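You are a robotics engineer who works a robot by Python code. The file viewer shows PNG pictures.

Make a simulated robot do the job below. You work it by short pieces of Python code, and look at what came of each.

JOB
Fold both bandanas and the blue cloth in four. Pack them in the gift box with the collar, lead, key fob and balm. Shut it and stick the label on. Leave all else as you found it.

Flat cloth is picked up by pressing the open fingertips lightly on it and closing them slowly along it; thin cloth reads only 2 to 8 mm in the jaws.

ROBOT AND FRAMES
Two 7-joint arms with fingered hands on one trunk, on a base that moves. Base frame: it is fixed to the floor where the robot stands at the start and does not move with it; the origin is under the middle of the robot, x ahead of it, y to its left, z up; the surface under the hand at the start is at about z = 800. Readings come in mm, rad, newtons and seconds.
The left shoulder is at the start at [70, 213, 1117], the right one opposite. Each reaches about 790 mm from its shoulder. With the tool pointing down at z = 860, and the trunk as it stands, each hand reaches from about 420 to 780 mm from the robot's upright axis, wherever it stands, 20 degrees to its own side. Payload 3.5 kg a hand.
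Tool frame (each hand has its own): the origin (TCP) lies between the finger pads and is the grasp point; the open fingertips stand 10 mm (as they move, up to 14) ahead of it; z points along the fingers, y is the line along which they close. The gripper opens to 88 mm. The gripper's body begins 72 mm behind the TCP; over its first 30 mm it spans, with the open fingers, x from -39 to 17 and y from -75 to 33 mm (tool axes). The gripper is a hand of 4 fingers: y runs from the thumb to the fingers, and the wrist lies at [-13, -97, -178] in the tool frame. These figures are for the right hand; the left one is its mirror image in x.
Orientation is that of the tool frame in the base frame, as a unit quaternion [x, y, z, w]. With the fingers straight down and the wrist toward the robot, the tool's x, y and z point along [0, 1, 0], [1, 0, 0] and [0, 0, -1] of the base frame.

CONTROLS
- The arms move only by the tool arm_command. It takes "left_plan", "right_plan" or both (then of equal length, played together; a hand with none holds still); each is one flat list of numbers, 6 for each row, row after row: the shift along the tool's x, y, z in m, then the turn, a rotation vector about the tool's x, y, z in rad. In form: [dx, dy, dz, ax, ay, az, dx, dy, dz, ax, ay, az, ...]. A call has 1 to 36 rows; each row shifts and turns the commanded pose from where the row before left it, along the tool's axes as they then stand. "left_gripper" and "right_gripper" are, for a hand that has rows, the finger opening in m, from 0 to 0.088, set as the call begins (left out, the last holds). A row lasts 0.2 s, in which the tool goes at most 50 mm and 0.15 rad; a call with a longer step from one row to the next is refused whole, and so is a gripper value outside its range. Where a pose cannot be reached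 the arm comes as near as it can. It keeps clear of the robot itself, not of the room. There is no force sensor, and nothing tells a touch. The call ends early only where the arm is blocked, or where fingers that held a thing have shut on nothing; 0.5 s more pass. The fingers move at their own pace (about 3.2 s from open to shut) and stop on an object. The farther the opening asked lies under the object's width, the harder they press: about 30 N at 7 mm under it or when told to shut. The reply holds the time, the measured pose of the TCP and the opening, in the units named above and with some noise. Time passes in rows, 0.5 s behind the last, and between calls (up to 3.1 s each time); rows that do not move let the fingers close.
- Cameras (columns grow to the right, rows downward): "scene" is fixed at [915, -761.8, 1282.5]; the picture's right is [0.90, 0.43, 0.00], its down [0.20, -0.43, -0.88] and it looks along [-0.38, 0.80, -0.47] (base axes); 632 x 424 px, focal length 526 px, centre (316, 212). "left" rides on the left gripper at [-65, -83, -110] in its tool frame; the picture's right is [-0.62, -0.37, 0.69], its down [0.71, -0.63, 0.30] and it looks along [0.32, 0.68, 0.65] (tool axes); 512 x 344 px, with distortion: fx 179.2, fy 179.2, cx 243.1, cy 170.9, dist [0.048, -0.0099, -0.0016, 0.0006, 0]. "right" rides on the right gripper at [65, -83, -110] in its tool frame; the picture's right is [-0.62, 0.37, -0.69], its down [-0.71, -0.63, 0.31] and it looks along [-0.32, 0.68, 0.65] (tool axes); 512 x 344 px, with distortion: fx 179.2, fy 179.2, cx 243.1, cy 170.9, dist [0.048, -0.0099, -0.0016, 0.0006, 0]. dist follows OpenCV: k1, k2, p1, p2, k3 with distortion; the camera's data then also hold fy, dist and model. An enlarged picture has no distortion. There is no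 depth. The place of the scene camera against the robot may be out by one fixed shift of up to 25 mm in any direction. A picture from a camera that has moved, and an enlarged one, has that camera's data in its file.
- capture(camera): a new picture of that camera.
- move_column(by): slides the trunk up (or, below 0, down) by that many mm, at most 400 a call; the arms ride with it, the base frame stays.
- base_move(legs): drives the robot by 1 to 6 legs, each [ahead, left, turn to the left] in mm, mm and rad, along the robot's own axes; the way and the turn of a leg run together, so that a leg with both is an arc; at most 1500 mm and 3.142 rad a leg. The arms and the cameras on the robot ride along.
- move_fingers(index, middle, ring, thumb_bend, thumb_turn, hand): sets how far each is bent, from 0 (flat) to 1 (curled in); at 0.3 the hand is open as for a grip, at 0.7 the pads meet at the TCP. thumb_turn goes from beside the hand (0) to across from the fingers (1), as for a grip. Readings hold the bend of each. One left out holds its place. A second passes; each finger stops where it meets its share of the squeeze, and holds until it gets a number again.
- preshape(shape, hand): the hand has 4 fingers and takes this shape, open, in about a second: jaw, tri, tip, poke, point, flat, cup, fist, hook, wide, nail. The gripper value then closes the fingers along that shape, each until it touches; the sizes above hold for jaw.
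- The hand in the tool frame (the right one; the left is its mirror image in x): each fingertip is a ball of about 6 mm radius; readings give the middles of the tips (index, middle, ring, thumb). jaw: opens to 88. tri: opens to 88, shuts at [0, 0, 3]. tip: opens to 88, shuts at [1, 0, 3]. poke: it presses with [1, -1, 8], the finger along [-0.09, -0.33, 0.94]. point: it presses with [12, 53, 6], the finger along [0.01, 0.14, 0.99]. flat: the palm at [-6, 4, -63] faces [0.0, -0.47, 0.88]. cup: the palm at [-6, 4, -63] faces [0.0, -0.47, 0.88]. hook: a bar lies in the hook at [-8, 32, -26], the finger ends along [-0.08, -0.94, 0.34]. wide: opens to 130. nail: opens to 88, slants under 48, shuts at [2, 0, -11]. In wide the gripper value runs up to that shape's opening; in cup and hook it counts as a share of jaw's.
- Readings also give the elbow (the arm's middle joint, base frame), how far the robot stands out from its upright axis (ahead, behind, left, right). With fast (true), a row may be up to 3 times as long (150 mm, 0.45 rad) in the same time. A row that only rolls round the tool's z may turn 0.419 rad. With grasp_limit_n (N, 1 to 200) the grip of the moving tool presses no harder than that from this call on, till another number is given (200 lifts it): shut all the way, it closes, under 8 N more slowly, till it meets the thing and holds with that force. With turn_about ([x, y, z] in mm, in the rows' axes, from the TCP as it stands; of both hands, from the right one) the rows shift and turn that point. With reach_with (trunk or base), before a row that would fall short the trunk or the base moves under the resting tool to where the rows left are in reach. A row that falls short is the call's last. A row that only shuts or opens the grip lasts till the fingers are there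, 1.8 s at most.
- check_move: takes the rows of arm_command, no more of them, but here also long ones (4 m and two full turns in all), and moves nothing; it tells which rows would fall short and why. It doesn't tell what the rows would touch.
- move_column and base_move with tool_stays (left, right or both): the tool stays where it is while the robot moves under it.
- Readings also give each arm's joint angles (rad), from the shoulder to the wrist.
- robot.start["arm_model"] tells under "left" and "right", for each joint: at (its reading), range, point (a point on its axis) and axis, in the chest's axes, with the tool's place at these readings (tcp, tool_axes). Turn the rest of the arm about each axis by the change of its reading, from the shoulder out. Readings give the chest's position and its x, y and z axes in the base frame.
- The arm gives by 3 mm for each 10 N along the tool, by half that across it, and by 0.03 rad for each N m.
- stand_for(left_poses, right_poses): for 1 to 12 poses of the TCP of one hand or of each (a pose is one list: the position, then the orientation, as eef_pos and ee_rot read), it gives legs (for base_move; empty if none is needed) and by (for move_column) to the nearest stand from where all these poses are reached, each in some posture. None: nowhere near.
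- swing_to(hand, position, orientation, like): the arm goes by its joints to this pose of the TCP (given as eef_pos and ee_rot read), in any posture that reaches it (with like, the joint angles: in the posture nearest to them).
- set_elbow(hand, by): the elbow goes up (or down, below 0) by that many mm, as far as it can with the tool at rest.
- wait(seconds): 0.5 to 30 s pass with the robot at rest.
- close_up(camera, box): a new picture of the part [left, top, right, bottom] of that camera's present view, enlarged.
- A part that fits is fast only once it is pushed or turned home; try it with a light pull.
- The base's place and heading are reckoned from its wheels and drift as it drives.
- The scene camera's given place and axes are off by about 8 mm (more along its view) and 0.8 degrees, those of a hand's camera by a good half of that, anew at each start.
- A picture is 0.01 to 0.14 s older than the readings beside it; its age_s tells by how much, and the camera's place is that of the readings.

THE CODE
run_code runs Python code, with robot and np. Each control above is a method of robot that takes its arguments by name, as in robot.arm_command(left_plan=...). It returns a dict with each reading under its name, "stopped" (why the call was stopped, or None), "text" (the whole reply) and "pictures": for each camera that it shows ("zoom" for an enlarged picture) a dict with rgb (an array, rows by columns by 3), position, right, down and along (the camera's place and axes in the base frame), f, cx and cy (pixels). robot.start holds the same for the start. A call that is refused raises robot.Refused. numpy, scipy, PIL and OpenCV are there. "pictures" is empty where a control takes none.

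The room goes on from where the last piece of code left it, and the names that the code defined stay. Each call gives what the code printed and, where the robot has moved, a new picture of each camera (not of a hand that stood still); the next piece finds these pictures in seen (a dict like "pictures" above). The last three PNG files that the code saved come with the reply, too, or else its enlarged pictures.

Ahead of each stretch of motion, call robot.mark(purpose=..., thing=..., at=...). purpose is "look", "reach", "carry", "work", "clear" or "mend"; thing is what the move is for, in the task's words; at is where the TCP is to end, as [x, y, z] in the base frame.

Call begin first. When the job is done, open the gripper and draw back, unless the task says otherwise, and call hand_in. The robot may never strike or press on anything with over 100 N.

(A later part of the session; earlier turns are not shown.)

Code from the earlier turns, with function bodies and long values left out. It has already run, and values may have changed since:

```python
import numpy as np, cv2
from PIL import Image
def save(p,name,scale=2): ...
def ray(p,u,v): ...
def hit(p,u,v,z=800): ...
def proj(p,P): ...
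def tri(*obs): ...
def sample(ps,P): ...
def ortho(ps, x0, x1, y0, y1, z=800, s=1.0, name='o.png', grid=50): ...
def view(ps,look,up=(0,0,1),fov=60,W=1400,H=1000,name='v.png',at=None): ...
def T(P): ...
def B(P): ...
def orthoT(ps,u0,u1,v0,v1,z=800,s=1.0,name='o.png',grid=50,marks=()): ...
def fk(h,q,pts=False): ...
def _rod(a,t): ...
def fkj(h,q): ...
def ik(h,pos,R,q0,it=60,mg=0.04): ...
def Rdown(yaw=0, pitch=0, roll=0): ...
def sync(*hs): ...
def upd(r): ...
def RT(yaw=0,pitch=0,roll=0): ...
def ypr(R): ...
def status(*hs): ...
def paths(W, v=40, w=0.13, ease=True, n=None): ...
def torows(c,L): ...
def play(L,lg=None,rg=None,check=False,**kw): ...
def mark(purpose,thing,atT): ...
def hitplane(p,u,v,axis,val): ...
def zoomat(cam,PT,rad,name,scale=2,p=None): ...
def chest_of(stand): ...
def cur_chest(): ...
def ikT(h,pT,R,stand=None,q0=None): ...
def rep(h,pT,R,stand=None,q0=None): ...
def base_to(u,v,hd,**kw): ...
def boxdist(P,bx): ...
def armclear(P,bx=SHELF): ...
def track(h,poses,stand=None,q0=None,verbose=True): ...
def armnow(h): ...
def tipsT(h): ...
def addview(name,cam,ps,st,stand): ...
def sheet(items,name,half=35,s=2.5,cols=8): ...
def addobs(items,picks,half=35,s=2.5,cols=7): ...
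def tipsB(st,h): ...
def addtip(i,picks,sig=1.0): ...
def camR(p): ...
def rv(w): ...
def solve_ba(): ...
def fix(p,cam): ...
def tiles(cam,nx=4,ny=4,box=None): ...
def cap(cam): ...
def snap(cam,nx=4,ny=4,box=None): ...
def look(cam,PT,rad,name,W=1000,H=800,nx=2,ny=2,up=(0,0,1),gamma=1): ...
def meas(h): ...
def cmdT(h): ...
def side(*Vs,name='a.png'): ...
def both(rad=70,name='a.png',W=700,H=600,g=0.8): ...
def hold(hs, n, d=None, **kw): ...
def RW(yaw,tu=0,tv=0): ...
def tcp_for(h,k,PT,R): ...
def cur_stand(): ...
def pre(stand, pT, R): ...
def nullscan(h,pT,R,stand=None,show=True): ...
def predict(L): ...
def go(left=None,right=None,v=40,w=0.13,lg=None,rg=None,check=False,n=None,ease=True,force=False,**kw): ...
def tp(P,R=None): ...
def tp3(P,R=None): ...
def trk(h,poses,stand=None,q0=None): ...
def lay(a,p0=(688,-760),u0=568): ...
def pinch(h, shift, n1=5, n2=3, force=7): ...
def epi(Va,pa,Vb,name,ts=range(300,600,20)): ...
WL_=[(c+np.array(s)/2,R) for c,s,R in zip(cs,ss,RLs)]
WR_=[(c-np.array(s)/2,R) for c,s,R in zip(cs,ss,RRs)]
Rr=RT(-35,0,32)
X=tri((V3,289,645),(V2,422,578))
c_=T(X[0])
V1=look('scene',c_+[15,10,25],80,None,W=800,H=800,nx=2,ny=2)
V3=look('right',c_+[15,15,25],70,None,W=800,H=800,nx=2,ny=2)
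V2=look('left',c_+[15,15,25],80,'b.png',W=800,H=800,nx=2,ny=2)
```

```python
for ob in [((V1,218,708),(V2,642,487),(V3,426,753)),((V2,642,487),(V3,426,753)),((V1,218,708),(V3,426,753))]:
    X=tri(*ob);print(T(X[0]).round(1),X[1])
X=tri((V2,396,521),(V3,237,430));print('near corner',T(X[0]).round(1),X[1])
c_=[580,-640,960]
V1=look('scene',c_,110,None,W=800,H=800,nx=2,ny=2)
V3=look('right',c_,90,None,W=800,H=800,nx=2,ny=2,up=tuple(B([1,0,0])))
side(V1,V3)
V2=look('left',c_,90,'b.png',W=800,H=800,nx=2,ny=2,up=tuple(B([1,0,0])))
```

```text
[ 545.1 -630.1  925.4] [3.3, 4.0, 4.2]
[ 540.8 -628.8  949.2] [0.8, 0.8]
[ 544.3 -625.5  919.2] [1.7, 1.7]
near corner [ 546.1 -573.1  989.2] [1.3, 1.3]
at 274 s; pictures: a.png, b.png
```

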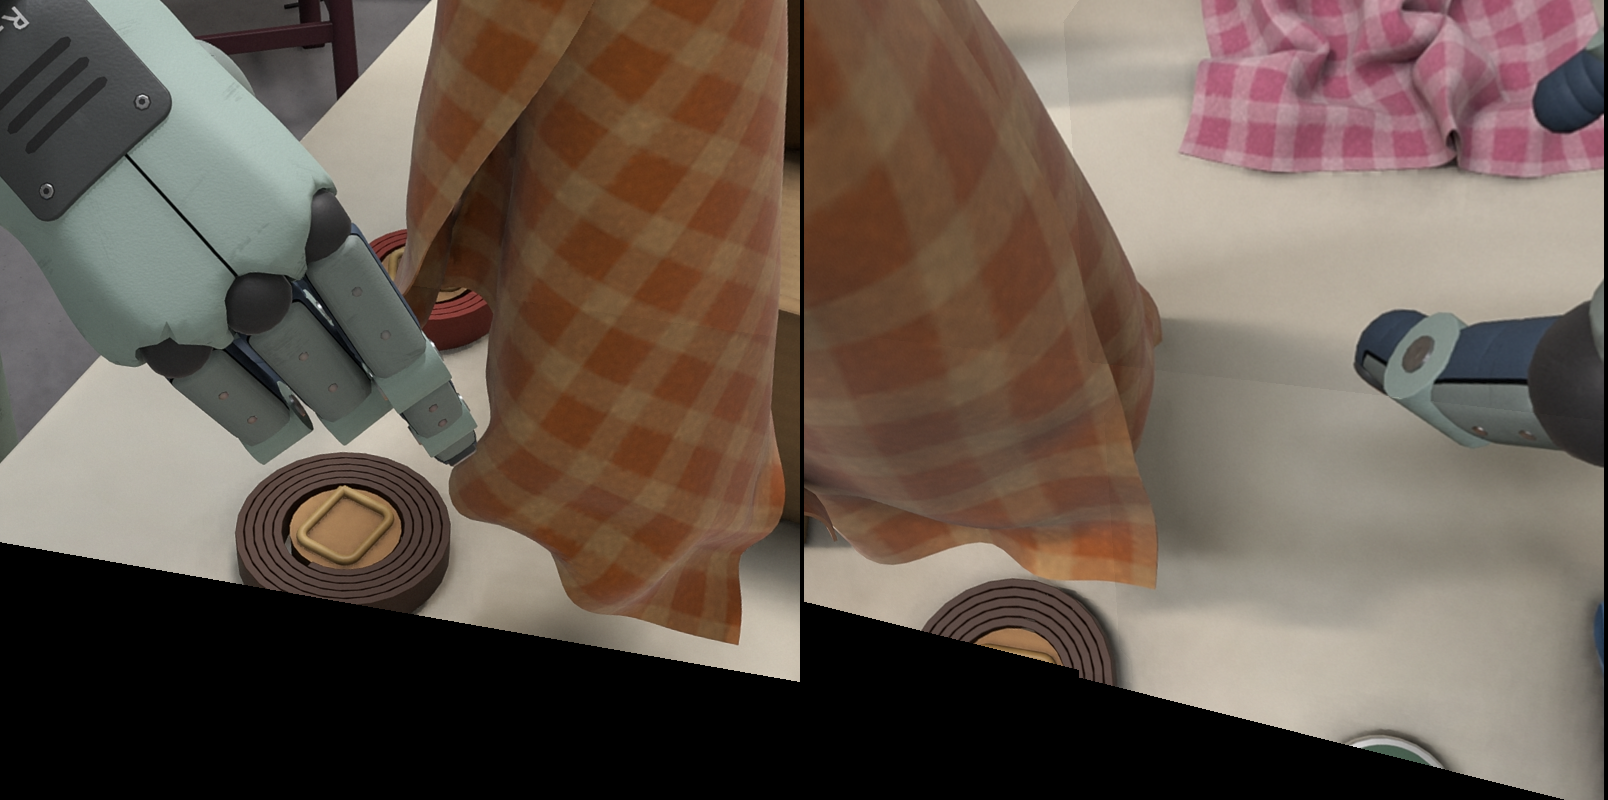

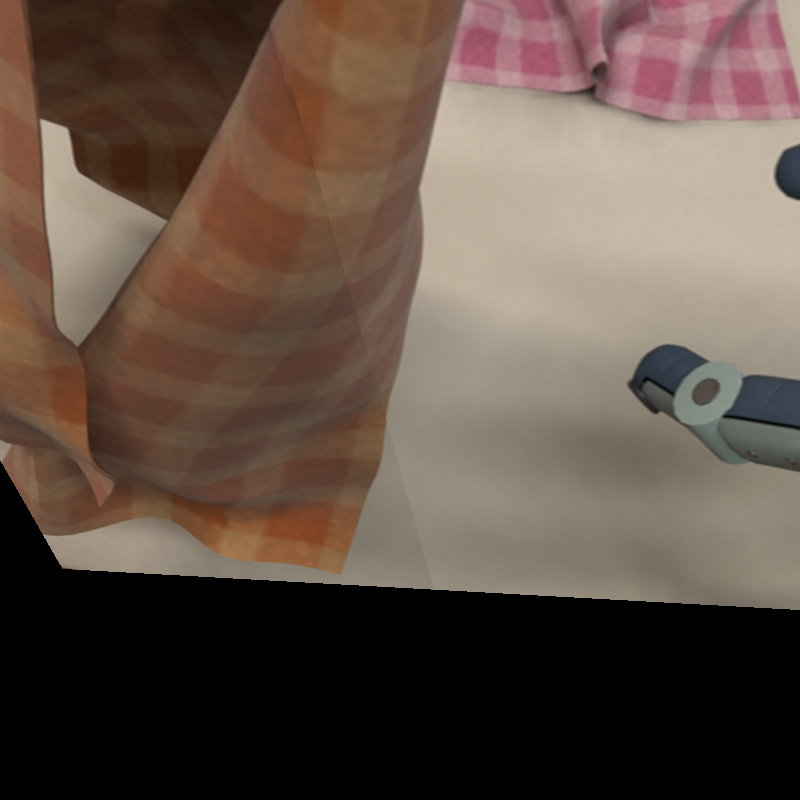

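```python
for yw,pt,rl in [(-5,-15,40),(-15,-15,35),(-15,-20,30),(-20,-10,35),(-10,-20,25)]:
    trk('right',[([556,-668,975],RT(yw,pt,rl)),([555,-617,962],RT(yw,pt,rl))])
```

```text
r [ 556 -668  975] [ -5. -15.  40.] OK q 2.10 0.42 1.05 1.71 0.41 -0.42 -0.17 elb [ 229. -878. 1228.] j5 [ 431. -800. 1169.] {'shelf': 61, 'wing': 308, 'lid': 364} cam [ 507. -685. 1118.]
   r [ 555 -617  962] [ -5. -15.  40.] OK q 2.08 0.34 1.09 1.78 0.41 -0.29 -0.08 elb [ 250. -863. 1227.] j5 [ 435. -757. 1159.] {'shelf': 62, 'wing': 286, 'lid': 342} cam [ 506. -634. 1105.]
   r [ 556 -668  975] [-15. -15.  35.] OK q 2.16 0.39 1.06 1.80 0.50 -0.26 -0.02 elb [ 227. -868. 1245.] j5 [ 420. -774. 1184.] {'shelf': 82, 'wing': 307, 'lid': 362} cam [ 508. -665. 1120.]
   r [ 555 -617  962] [-15. -15.  35.] OK q 2.14 0.30 1.10 1.86 0.51 -0.15 0.08 elb [ 250. -850. 1245.] j5 [ 424. -729. 1174.] {'shelf': 82, 'wing': 288, 'lid': 339} cam [ 507. -614. 1107.]
   r [ 556 -668  975] [-15. -20.  30.] OK q 2.19 0.30 1.05 1.70 0.59 -0.40 -0.03 elb [ 244. -847. 1256.] j5 [ 440. -758. 1198.] {'shelf': 95, 'wing': 296, 'lid': 359} cam [ 523. -658. 1123.]
   r [ 555 -617  962] [-15. -20.  30.] OK q 2.17 0.21 1.10 1.76 0.59 -0.30 0.08 elb [ 264. -829. 1255.] j5 [ 443. -714. 1188.] {'shelf': 95, 'wing': 273, 'lid': 325} cam [ 522. -607. 1110.]
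   r [ 556 -668  975] [-20. -10.  35.] OK q 2.18 0.42 1.06 1.91 0.50 -0.08 0.04 elb [ 218. -872. 1248.] j5 [ 403. -765. 1180.] {'shelf': 82, 'wing': 308, 'lid': 362} cam [ 497. -657. 1115.]
   r [ 555 -617  962] [-20. -10.  35.] OK q 2.16 0.31 1.10 1.96 0.52 0.03 0.16 elb [ 246. -850. 1250.] j5 [ 407. -719. 1170.] {'shelf': 83, 'wing': 299, 'lid': 347} cam [ 496. -606. 1102.]
   r [ 556 -668  975] [-10. -20.  25.] OK q 2.22 0.23 1.03 1.64 0.61 -0.47 -0.14 elb [ 254. -831. 1264.] j5 [ 453. -747. 1206.] {'shelf': 104, 'wing': 285, 'lid': 347} cam [ 524. -650. 1123.]
   r [ 555 -617  962] [-10. -20.  25.] OK q 2.20 0.15 1.08 1.69 0.61 -0.38 -0.03 elb [ 272. -813. 1262.] j5 [ 454. -702. 1195.] {'shelf': 105, 'wing': 261, 'lid': 313} cam [ 523. -599. 1110.]
at 274 s; pictures: none, as the robot has not moved
```

```python
Rr=RT(-15,-20,30)
mark('mend','orange bandana',[553,-662,966])
go(right=[([566,-684,990],RT(-22,-12,31)),([553,-662,966],Rr)],rg=36,v=20)
status('right');print(tipsT('right'))
c_=[550,-635,955]
V1=look('scene',c_,70,None,W=800,H=800,nx=2,ny=2)
V3=look('right',c_,60,None,W=800,H=800,nx=2,ny=2,up=tuple(B([1,0,0])))
side(V1,V3)
V2=look('left',c_,60,'b.png',W=800,H=800,nx=2,ny=2,up=tuple(B([1,0,0])))
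```

```text
right T [ 551.5 -661.4  965.9] ypr [-15.  -19.8  30.1] w 35.6 err [-1.5  0.6 -0.1] elb [ 244.4 -848.7 1255.2] q [2.19, 0.29, 1.05, 1.74, 0.57, -0.35, -0.0]
t 275.7 stopped None base T [ 142.8 -443.7] -34.6 chest z 1098.5
[[ 572.7 -665.   956. ]
 [ 552.1 -688.3  996.2]
 [ 545.3 -702.7  996.6]
 [ 529.7 -654.1  971.6]]
at 277 s; pictures: scene, right, a.png, b.png
```

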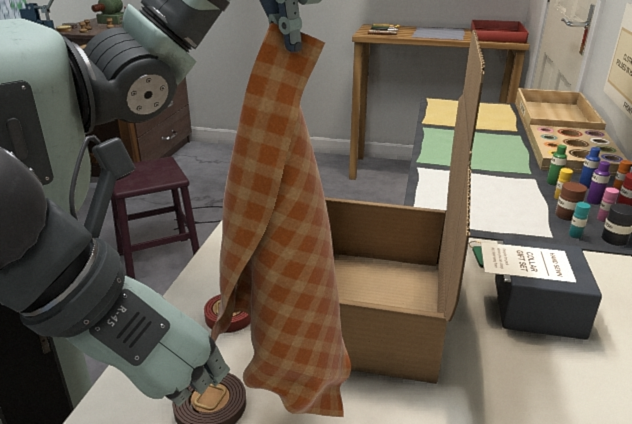

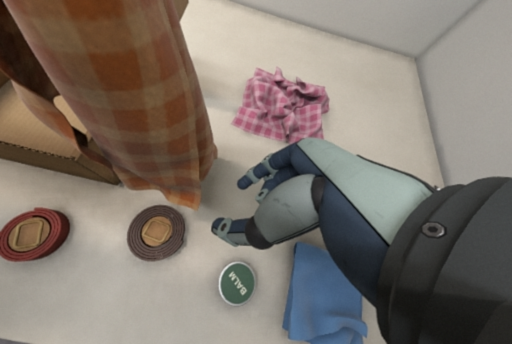

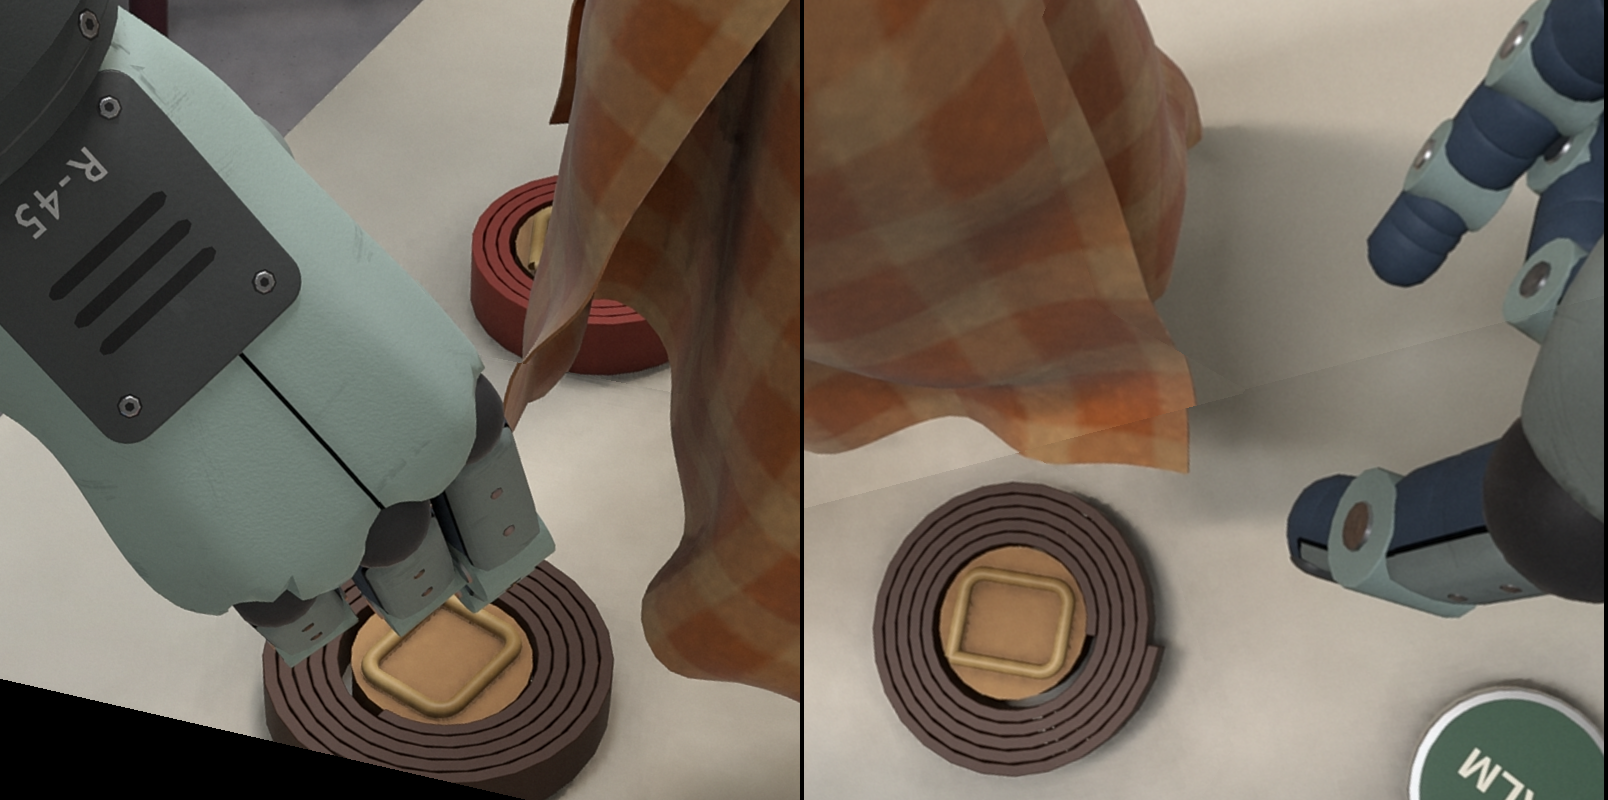

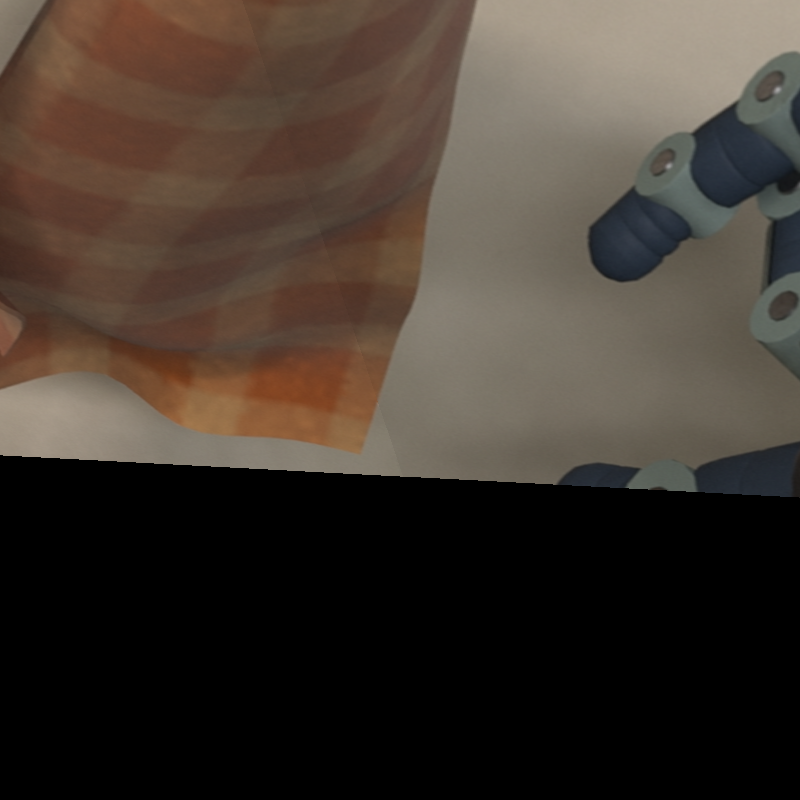

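```python
X=tri((V2,622,247),(V3,598,252));print('index',T(X[0]).round(1),X[1],tipsT('right')[0])
X=tri((V2,361,453),(V3,385,472));print('corner',T(X[0]).round(1),X[1])
V3b=look('right',c_,45,None,W=800,H=800,nx=1,ny=1,up=tuple(B([1,0,0])))
V2b=look('left',c_,45,None,W=800,H=800,nx=1,ny=1,up=tuple(B([1,0,0])))
side(V2b,V3b)
```

```text
index [ 569.9 -664.7  968.6] [2.4, 2.4] [ 572.7 -665.   956. ]
corner [ 541.8 -631.5  944.7] [1.3, 1.3]
at 277 s; pictures: a.png
```

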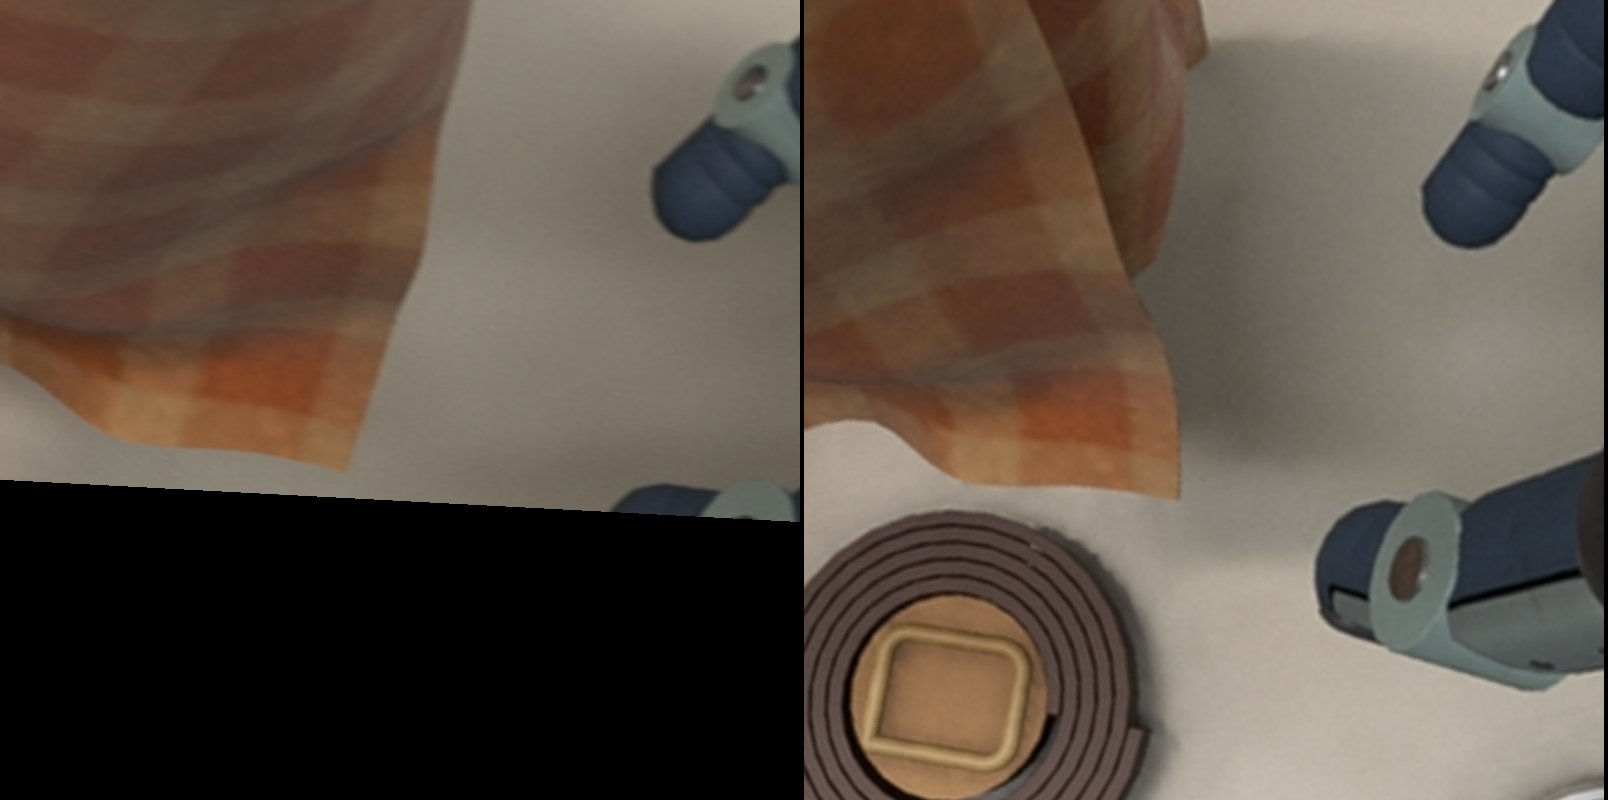

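```python
for nm,a,b in [('index',(700,195),(666,200)),('tip',(347,471),(375,499)),('k1',(398,312),(356,335)),('k2',(424,250),(316,255)),('k3',(440,130),(280,150))]:
    X=tri((V2b,*a),(V3b,*b));print(nm,T(X[0]).round(1),X[1])
print(tipsT('left'))
V1=look('scene',c_,70,None,W=800,H=800,nx=2,ny=2)
im=V1['rgb'].copy()
for b,col in [((375,499),(0,255,0)),((356,335),(255,255,0)),((316,255),(0,255,255)),((280,150),(255,0,255)),((245,40),(255,255,255))]:
    o,d=ray(V3b,*b)
    for z in range(920,1040,10):
        X=o+d*(z-o[2])/d[2];uv=proj(V1,X[None])[0]
        cv2.circle(im,(int(uv[0]),int(uv[1])),3,col,-1)
        if z%20==0: cv2.putText(im,str(z),(int(uv[0])+4,int(uv[1])),0,0.4,col,1)
for t in tipsT('right'):
    uv=proj(V1,B(t)[None])[0];cv2.drawMarker(im,(int(uv[0]),int(uv[1])),(255,0,0),0,12,1)
Image.fromarray(im).save('a.png')
```

```text
index [ 569.8 -664.9  969.6] [2.3, 2.3]
tip [ 541.5 -631.   946.1] [1.5, 1.5]
k1 [ 556.4 -631.6  966.2] [1.4, 1.4]
k2 [ 559.9 -630.1  982.8] [1.2, 1.2]
k3 [ 568.6 -628.7  992.4] [2.8, 2.8]
[[ 624.  -581.3 1200.3]
 [ 612.5 -559.6 1248.7]
 [ 618.1 -545.  1252.6]
 [ 620.4 -574.6 1198.6]]
at 277 s; pictures: a.png
```

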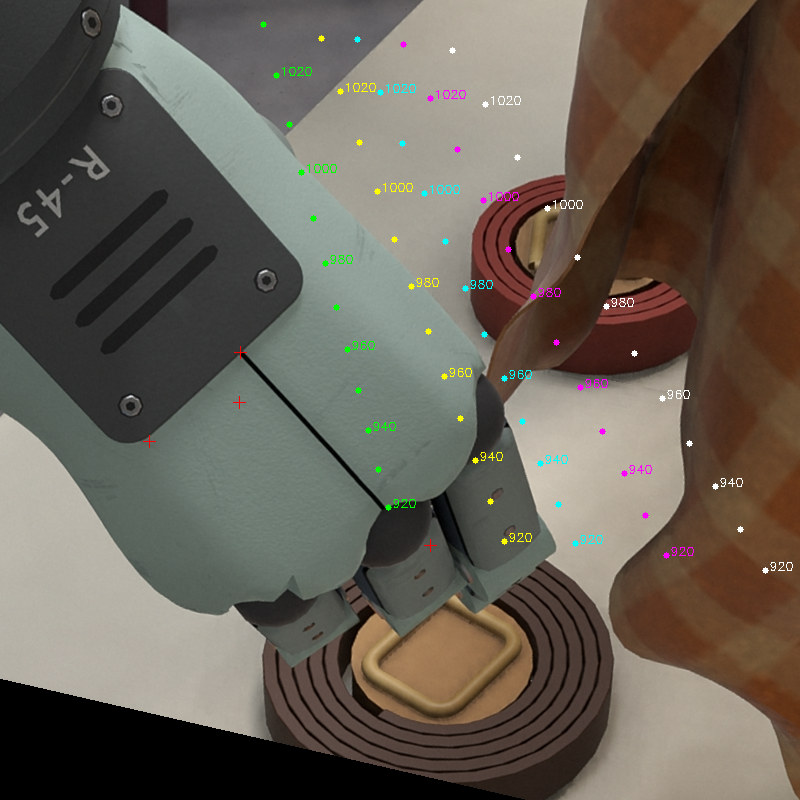

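```python
Rr=RT(-15,-25,30)
mark('mend','orange bandana',[555,-618,946])
go(right=[([554,-645,948],Rr),([555,-618.5,945.5],Rr)],v=12)
status('right');print(tipsT('right'))
V3b=look('right',[553,-620,944],45,None,W=800,H=800,nx=1,ny=1,up=tuple(B([1,0,0])))
V2b=look('left',[553,-620,944],45,None,W=800,H=800,nx=1,ny=1,up=tuple(B([1,0,0])))
side(V2b,V3b)
```

```text
right T [ 554.1 -618.1  945.3] ypr [-15.  -25.   30.1] w 35.6 err [-0.9  0.4 -0.2] elb [ 274.9 -828.1 1243.9] q [2.12, 0.18, 1.1, 1.69, 0.62, -0.37, 0.07]
t 278.4 stopped None base T [ 142.8 -443.7] -34.6 chest z 1100.0
[[ 574.3 -621.6  933.5]
 [ 557.3 -645.8  974.9]
 [ 550.6 -660.2  975.5]
 [ 532.9 -611.1  953.1]]
at 279 s; pictures: scene, right, a.png
```

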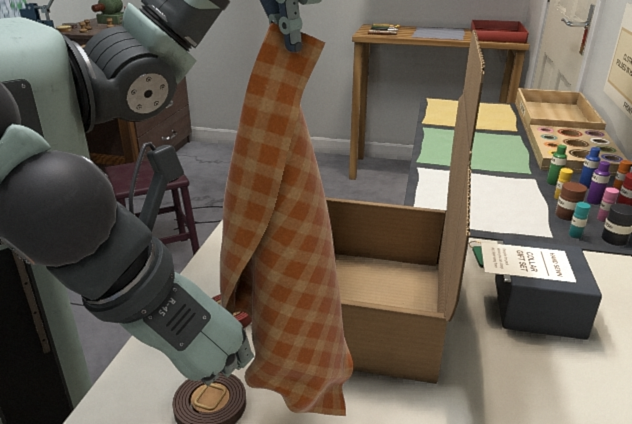

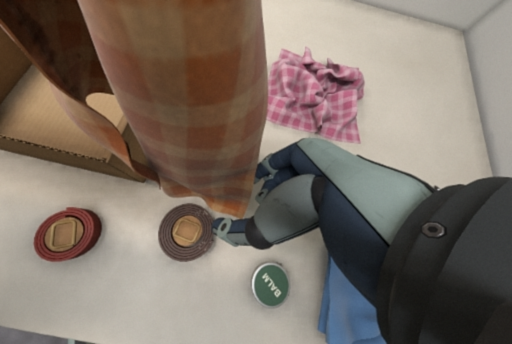

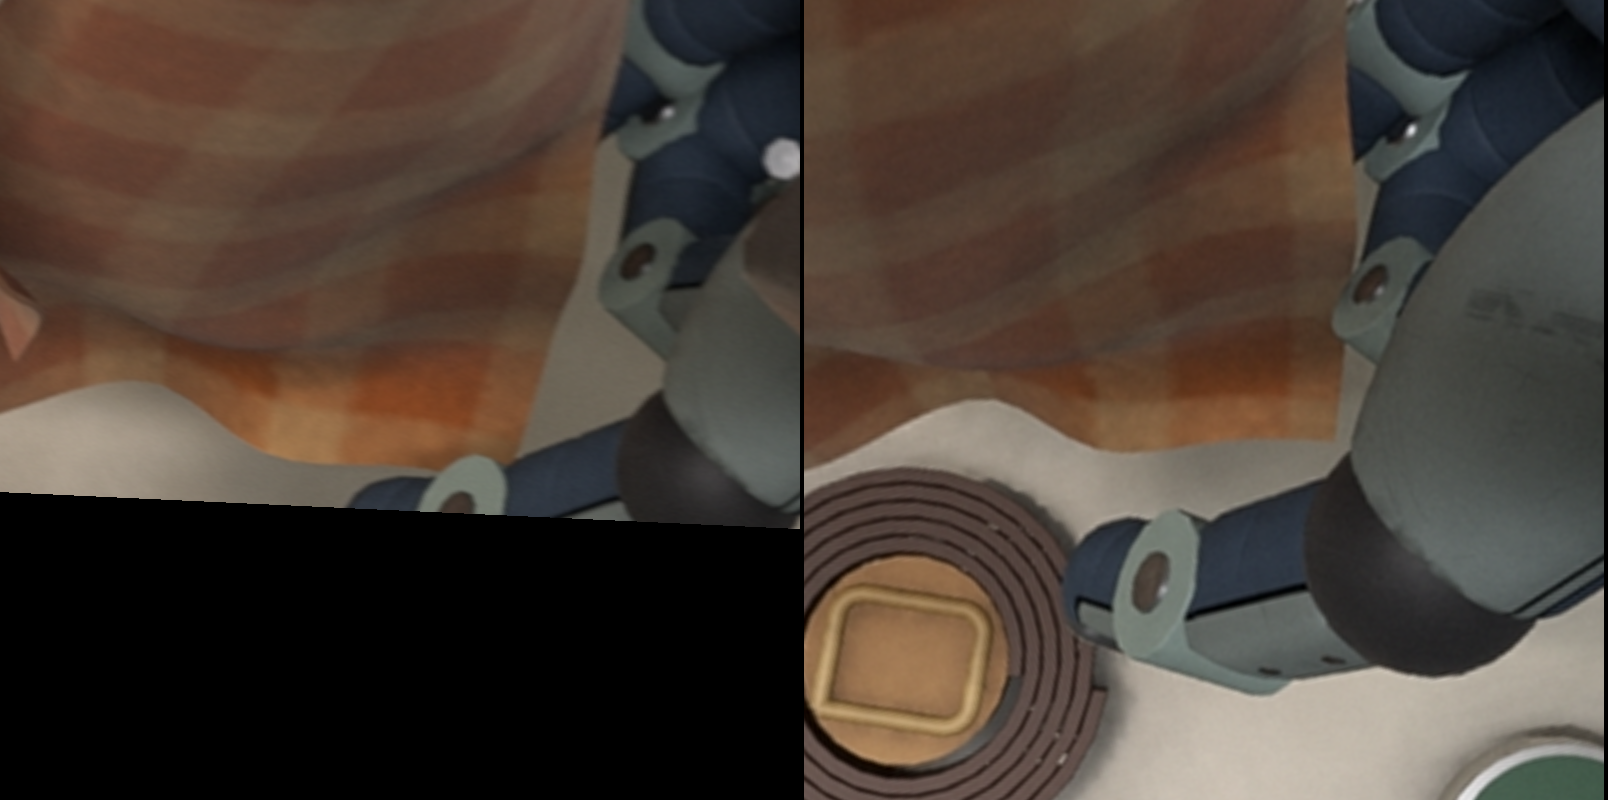

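```python
pinch('right',[4,0,3],n1=2,n2=5,force=15)
status('right');print(tipsT('right'))
V3b=look('right',[556,-620,946],45,None,W=800,H=800,nx=1,ny=1,up=tuple(B([1,0,0])))
V2b=look('left',[556,-620,946],45,None,W=800,H=800,nx=1,ny=1,up=tuple(B([1,0,0])))
side(V2b,V3b)
```

```text
right T [ 557.9 -617.6  948.1] ypr [-15.  -25.   30.1] w 0.0 err [-1.1  0.9 -0.4] elb [ 276.4 -825.3 1243.9] q [2.13, 0.17, 1.1, 1.67, 0.62, -0.38, 0.07]
t 281.3 stopped None base T [ 142.8 -443.7] -34.6 chest z 1100.0
[[ 561.7 -615.6  943.4]
 [ 561.2 -645.2  977.7]
 [ 554.4 -659.7  978.3]
 [ 551.1 -613.6  948. ]]
at 282 s; pictures: scene, right, a.png
```

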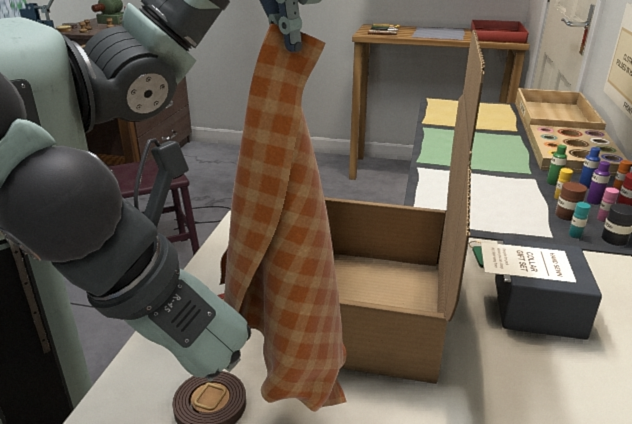

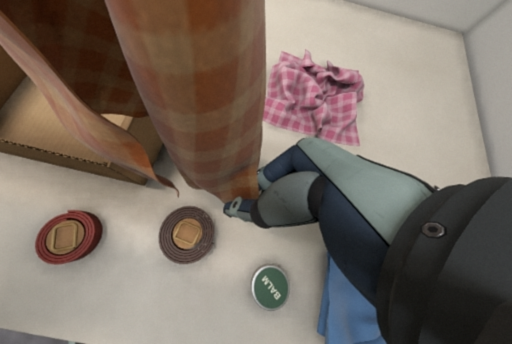

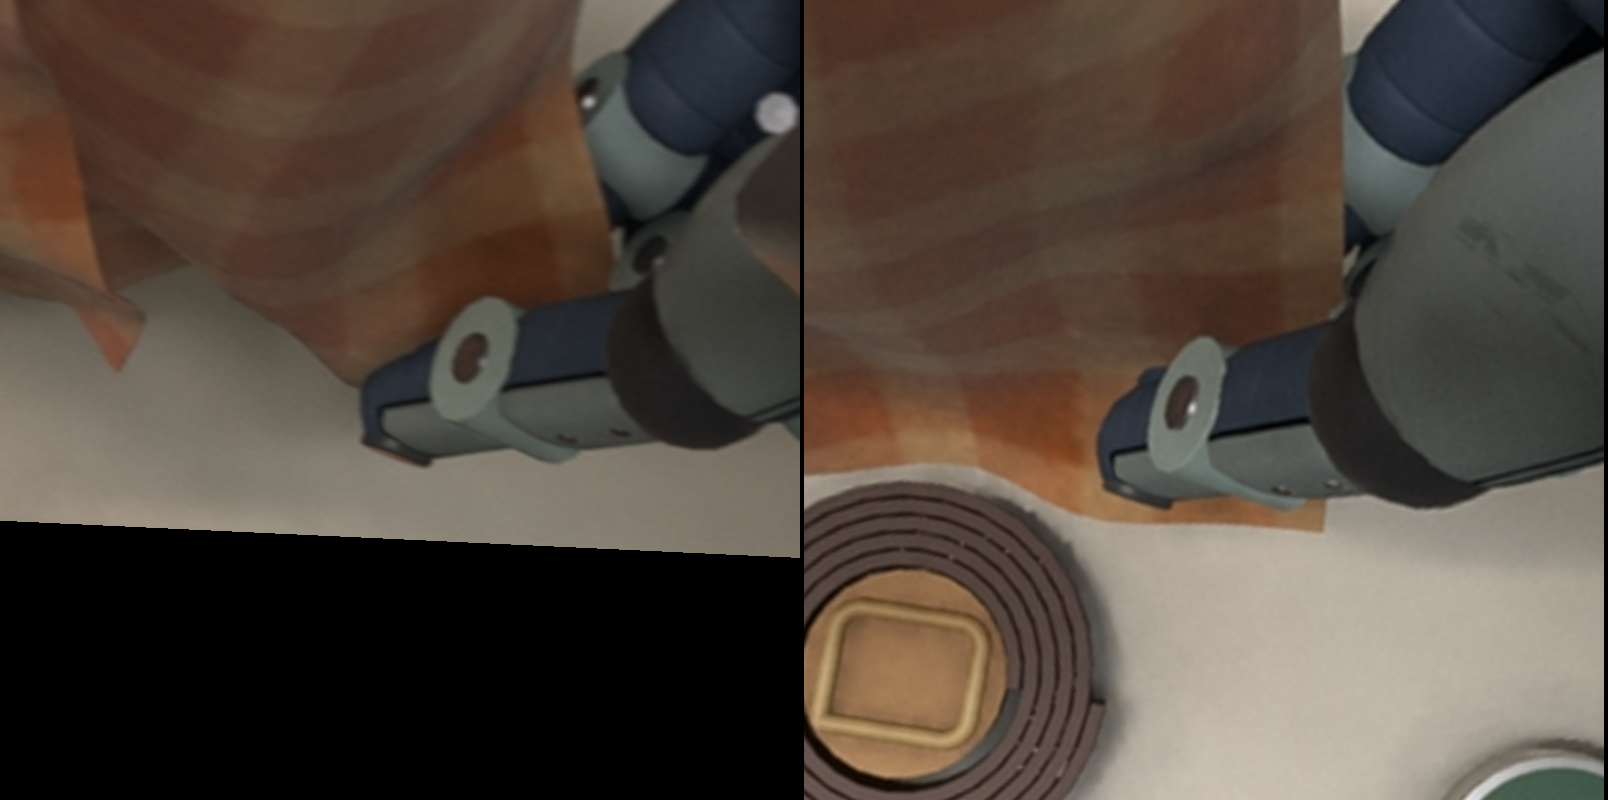

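```python
WL_=[([612,-578,1205],RT(-36,20,0)),([598,-582,1185],RT(-28,18,0)),([570,-587,1100],RT(-15,12,0))]
WR_=[([558,-700,992],RT(-17,-15,22)),([560,-802,1068],RT(-20,0,8)),([570,-838,1100],RT(-20,12,-8))]
L=paths({'left':WL_,'right':WR_},28,0.13,True,None)
print([round(np.linalg.norm(a[0]-b[0])) for a,b in zip(L['left'],L['right'])]);print(predict(L))
mark('mend','orange bandana',WR_[-1][0])
go(left=WL_,right=WR_,v=28)
status()
for i in range(3): cap('scene')
V1=look('scene',[575,-690,1020],170,None,W=800,H=900,nx=2,ny=2)
V2=look('left',[575,-720,960],190,None,W=900,H=900,nx=3,ny=3)
side(V1,V2)
V3=look('right',[575,-720,940],170,'b.png',W=800,H=800,nx=2,ny=2)
```

```text
[263, 258, 254, 251, 250, 249, 249, 250, 252, 251, 249, 249, 251]
{'left': ({'shelf': np.float64(311.8288412085608), 'wing': np.float64(303.41988935922694), 'lid': np.float64(245.09620895196608)}, np.float64(0.34410395131908467)), 'right': ({'shelf': np.float64(100.0231905987971), 'wing': np.float64(265.29096496225316), 'lid': np.float64(322.1923657431791)}, np.float64(0.26810204658491626))}
left T [ 570.6 -585.6 1097.5] ypr [-15.1  12.1  -0.2] w 0.0 err [ 0.6  1.4 -2.5] elb [ 444.4 -315.  1369. ] q [2.82, 0.31, 1.1, 2.23, 1.32, -0.18, 0.48]
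right T [ 568.  -838.2 1100.5] ypr [-19.8  12.1  -8.2] w 0.0 err [-2.  -0.2  0.5] elb [ 181.9 -798.5 1339. ] q [2.61, 0.26, 0.84, 1.72, 0.79, -0.08, -0.4]
t 285.3 stopped None base T [ 142.8 -443.7] -34.6 chest z 1098.9
at 287 s; pictures: scene, right, left, a.png, b.png
```

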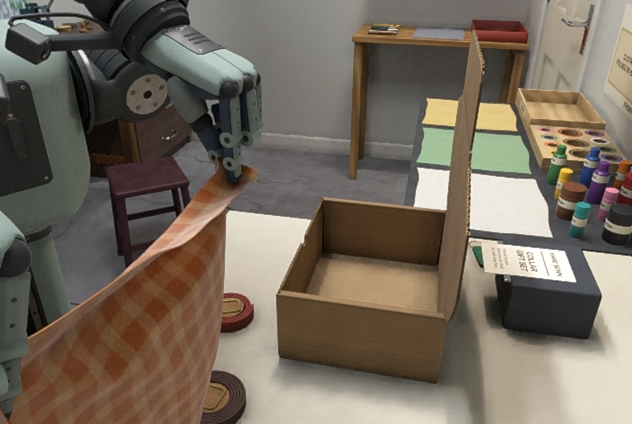

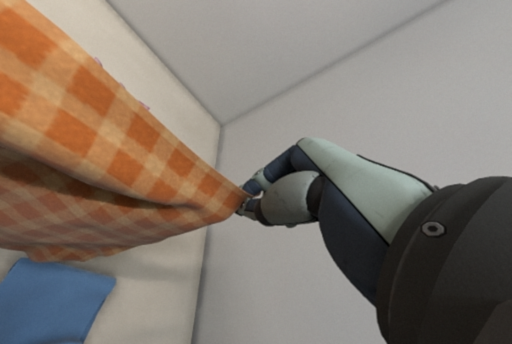

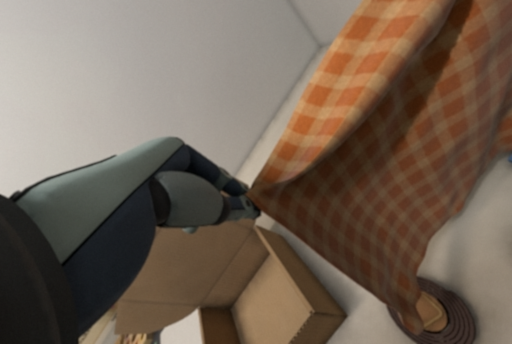

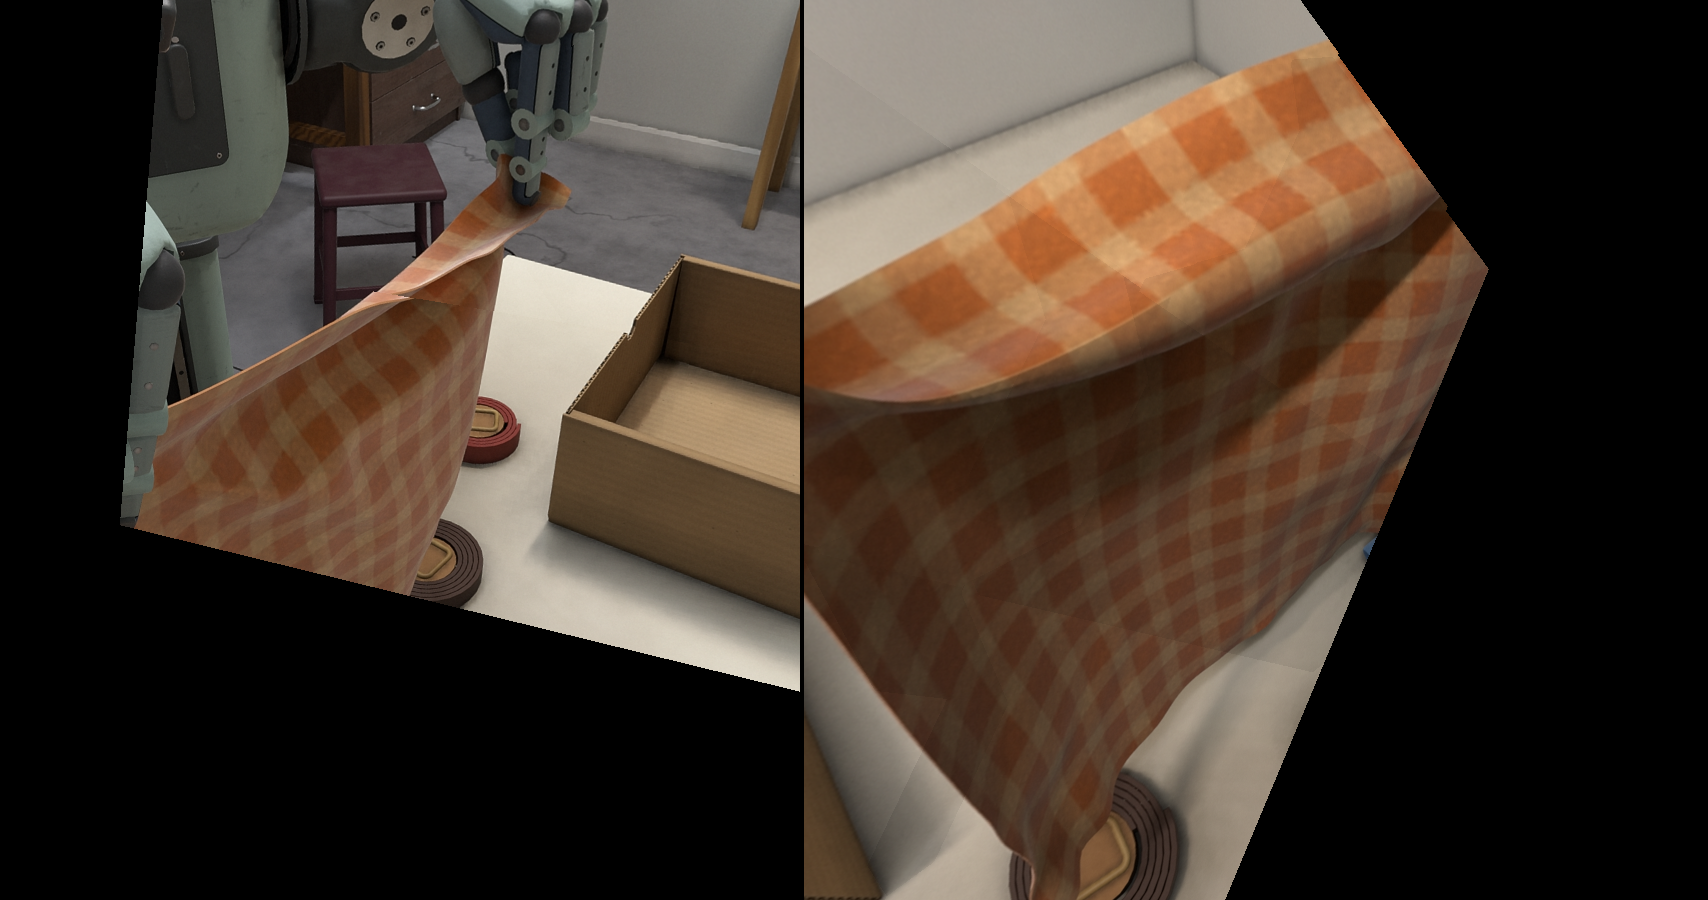

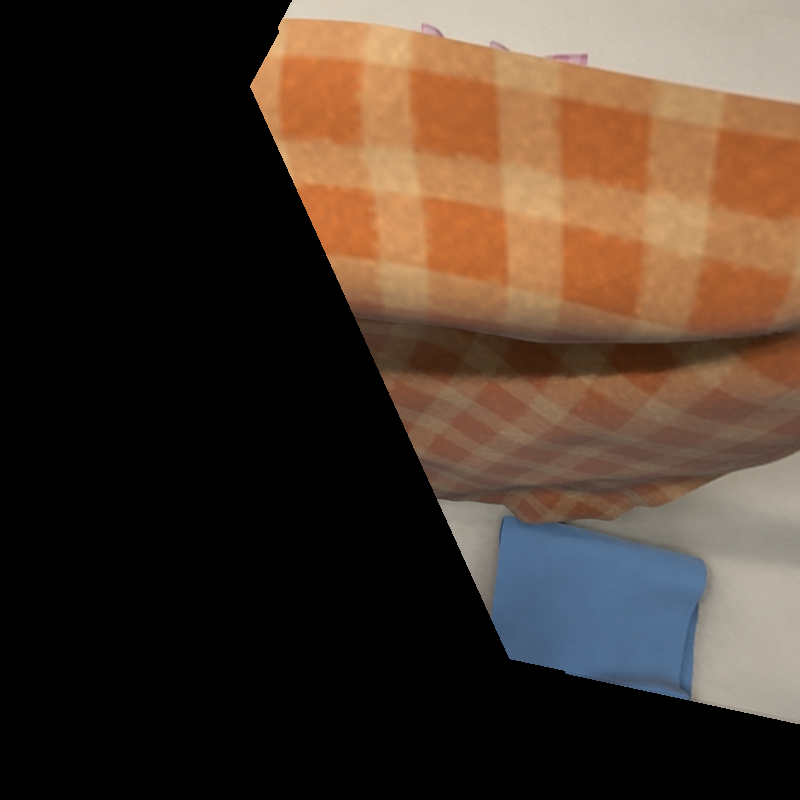

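```python
vl,vr=-584,-843
WL_=[([598,vl,1078],RT(-15,14,0)),([645,vl,1020],RT(-14,18,0)),([708,vl,945],RT(-12,22,0))]
WR_=[([600,vr,1076],RT(-20,14,-8)),([647,vr,1018],RT(-20,18,-8)),([710,vr,943],RT(-20,22,-8))]
go(left=WL_,right=WR_,v=20,check=True)
mark('work','orange bandana',WR_[-1][0])
go(left=WL_,right=WR_,v=20)
status()
TLs=snap('left',3,3);TRs=snap('right',3,3)
orthoT(TLs,500,780,-900,-520,z=800,s=2.4,name='o.png',grid=20);
orthoT(TRs,500,780,-900,-520,z=800,s=2.4,name='o2.png',grid=20);
```

```text
left {'shelf': 308, 'wing': 160, 'lid': 175} ik miss 0
right {'shelf': 82, 'wing': 270, 'lid': 354} ik miss 0
12 rows: every row is in reach
left T [ 709.5 -585.   943.3] ypr [-12.2  22.   -0.5] w 0.0 err [ 1.5 -1.  -1.7] elb [ 533.8 -391.  1290.1] q [2.36, 0.24, 0.64, 2.12, 1.13, 0.56, 0.56]
right T [ 708.3 -840.4  942.7] ypr [-19.9  21.7  -7.8] w 0.0 err [-1.7  2.6 -0.3] elb [ 317.7 -783.5 1222. ] q [2.07, -0.05, 0.71, 1.28, 0.54, 0.29, -0.39]
t 290.0 stopped None base T [ 142.8 -443.7] -34.6 chest z 1099.8
at 290 s; pictures: scene, right, left, o.png, o2.png
```

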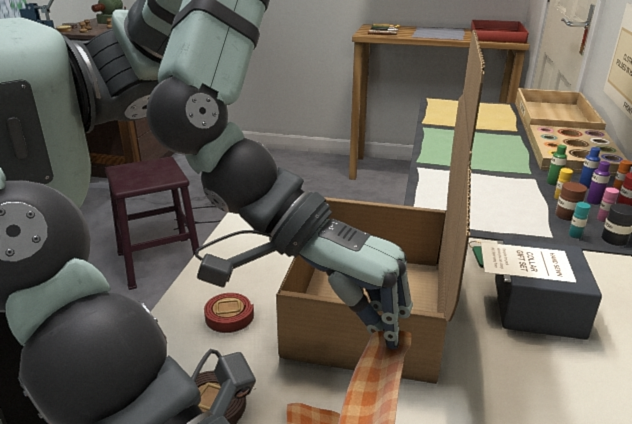

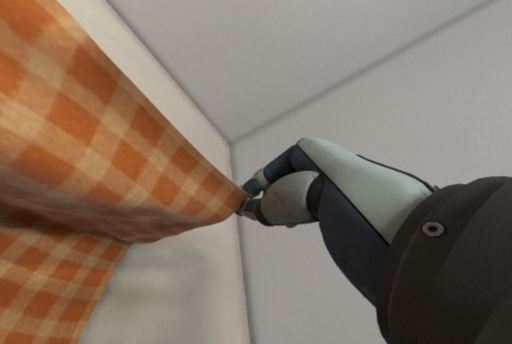

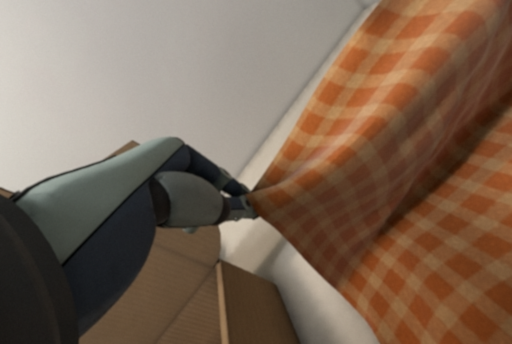

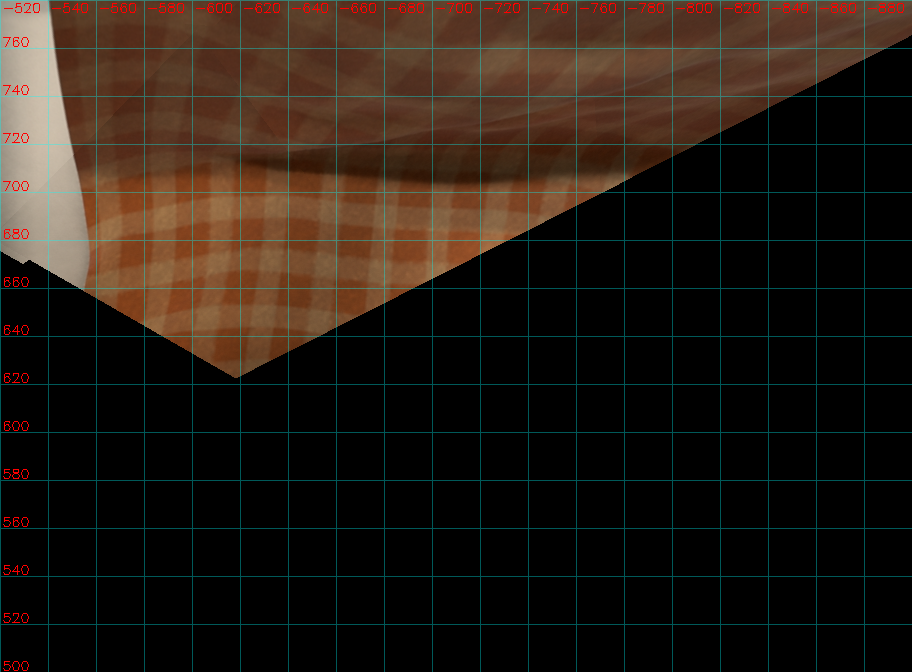

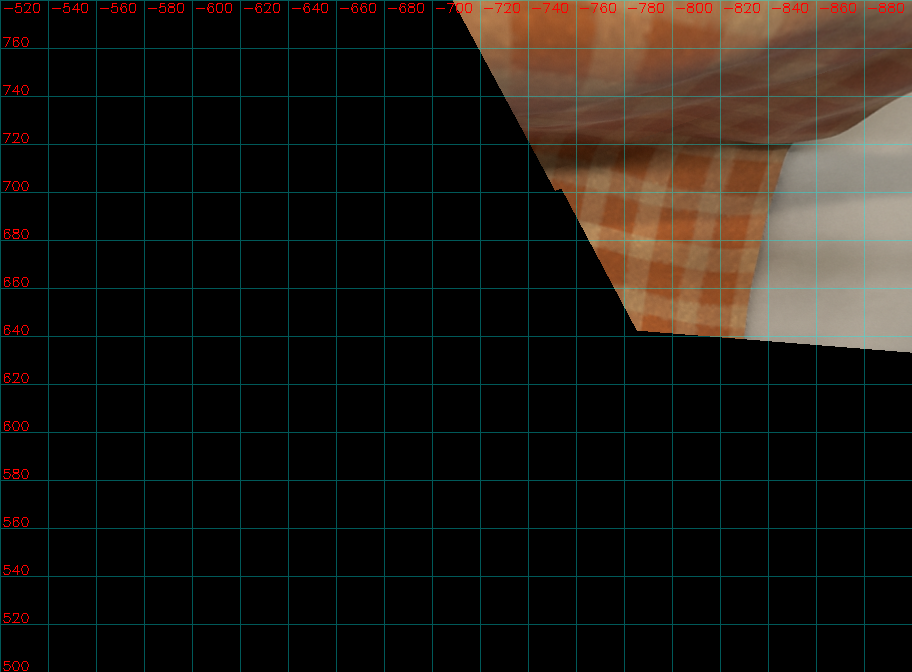

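```python
print(T(hit(seen['scene'] if False else cap('scene'),288,403,800)))
vl,vr=-585,-840
WL_=[([650,vl,1025],RT(-14,12,0)),([590,vl,1085],RT(-14,4,0)),([574,vl,1088],RT(-14,0,0))]
WR_=[([652,vr,1023],RT(-20,12,-8)),([592,vr,1083],RT(-20,4,-8)),([576,vr,1086],RT(-20,0,-8))]
mark('mend','orange bandana',WR_[-1][0])
go(left=WL_,right=WR_,v=[25,22,10])
status()
for i in range(4): cap('scene')
```

```text
[ 605.5 -544.8  800. ]
left T [ 575.8 -584.  1086.3] ypr [-14.3   0.   -0.2] w 0.0 err [ 1.8  1.  -1.7] elb [ 452.  -309.6 1366. ] q [2.81, 0.33, 0.99, 2.1, 1.2, -0.36, 0.34]
right T [ 574.7 -839.1 1085.7] ypr [-20.    0.1  -8. ] w 0.0 err [-1.3  0.9 -0.3] elb [ 217.2 -784.1 1330. ] q [2.53, 0.15, 0.81, 1.48, 0.84, -0.36, -0.5]
t 293.0 stopped None base T [ 142.8 -443.7] -34.6 chest z 1099.5
at 293 s; pictures: scene, right, left
```

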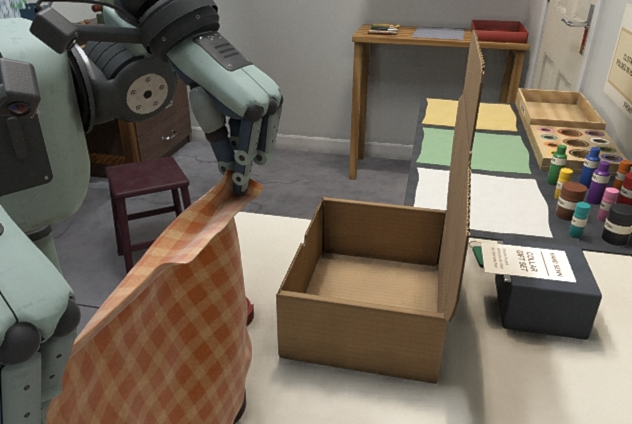

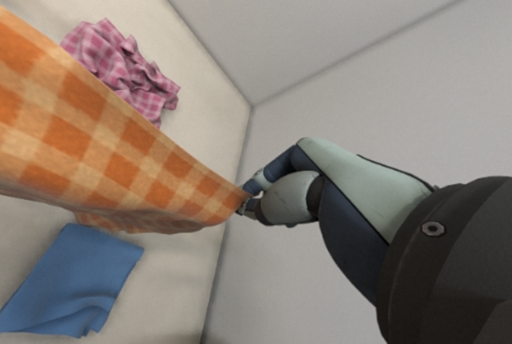

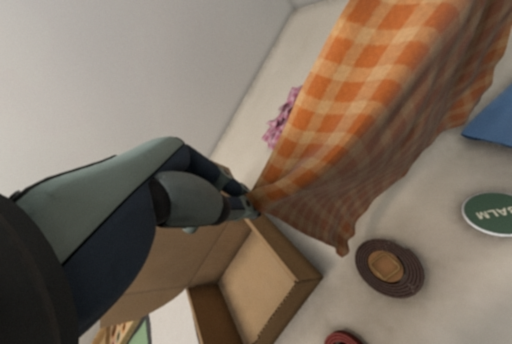

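```python
TLs=snap('left',3,3);TRs=snap('right',3,3)
a=orthoT(TLs,480,680,-900,-520,z=810,s=3,name='o.png',grid=20);
b=orthoT(TRs,480,680,-900,-520,z=810,s=3,name='o2.png',grid=20);
V1=look('scene',[575,-570,900],120,'a.png',W=800,H=900,nx=2,ny=2)
```

```text
at 294 s; pictures: o.png, o2.png, a.png
```

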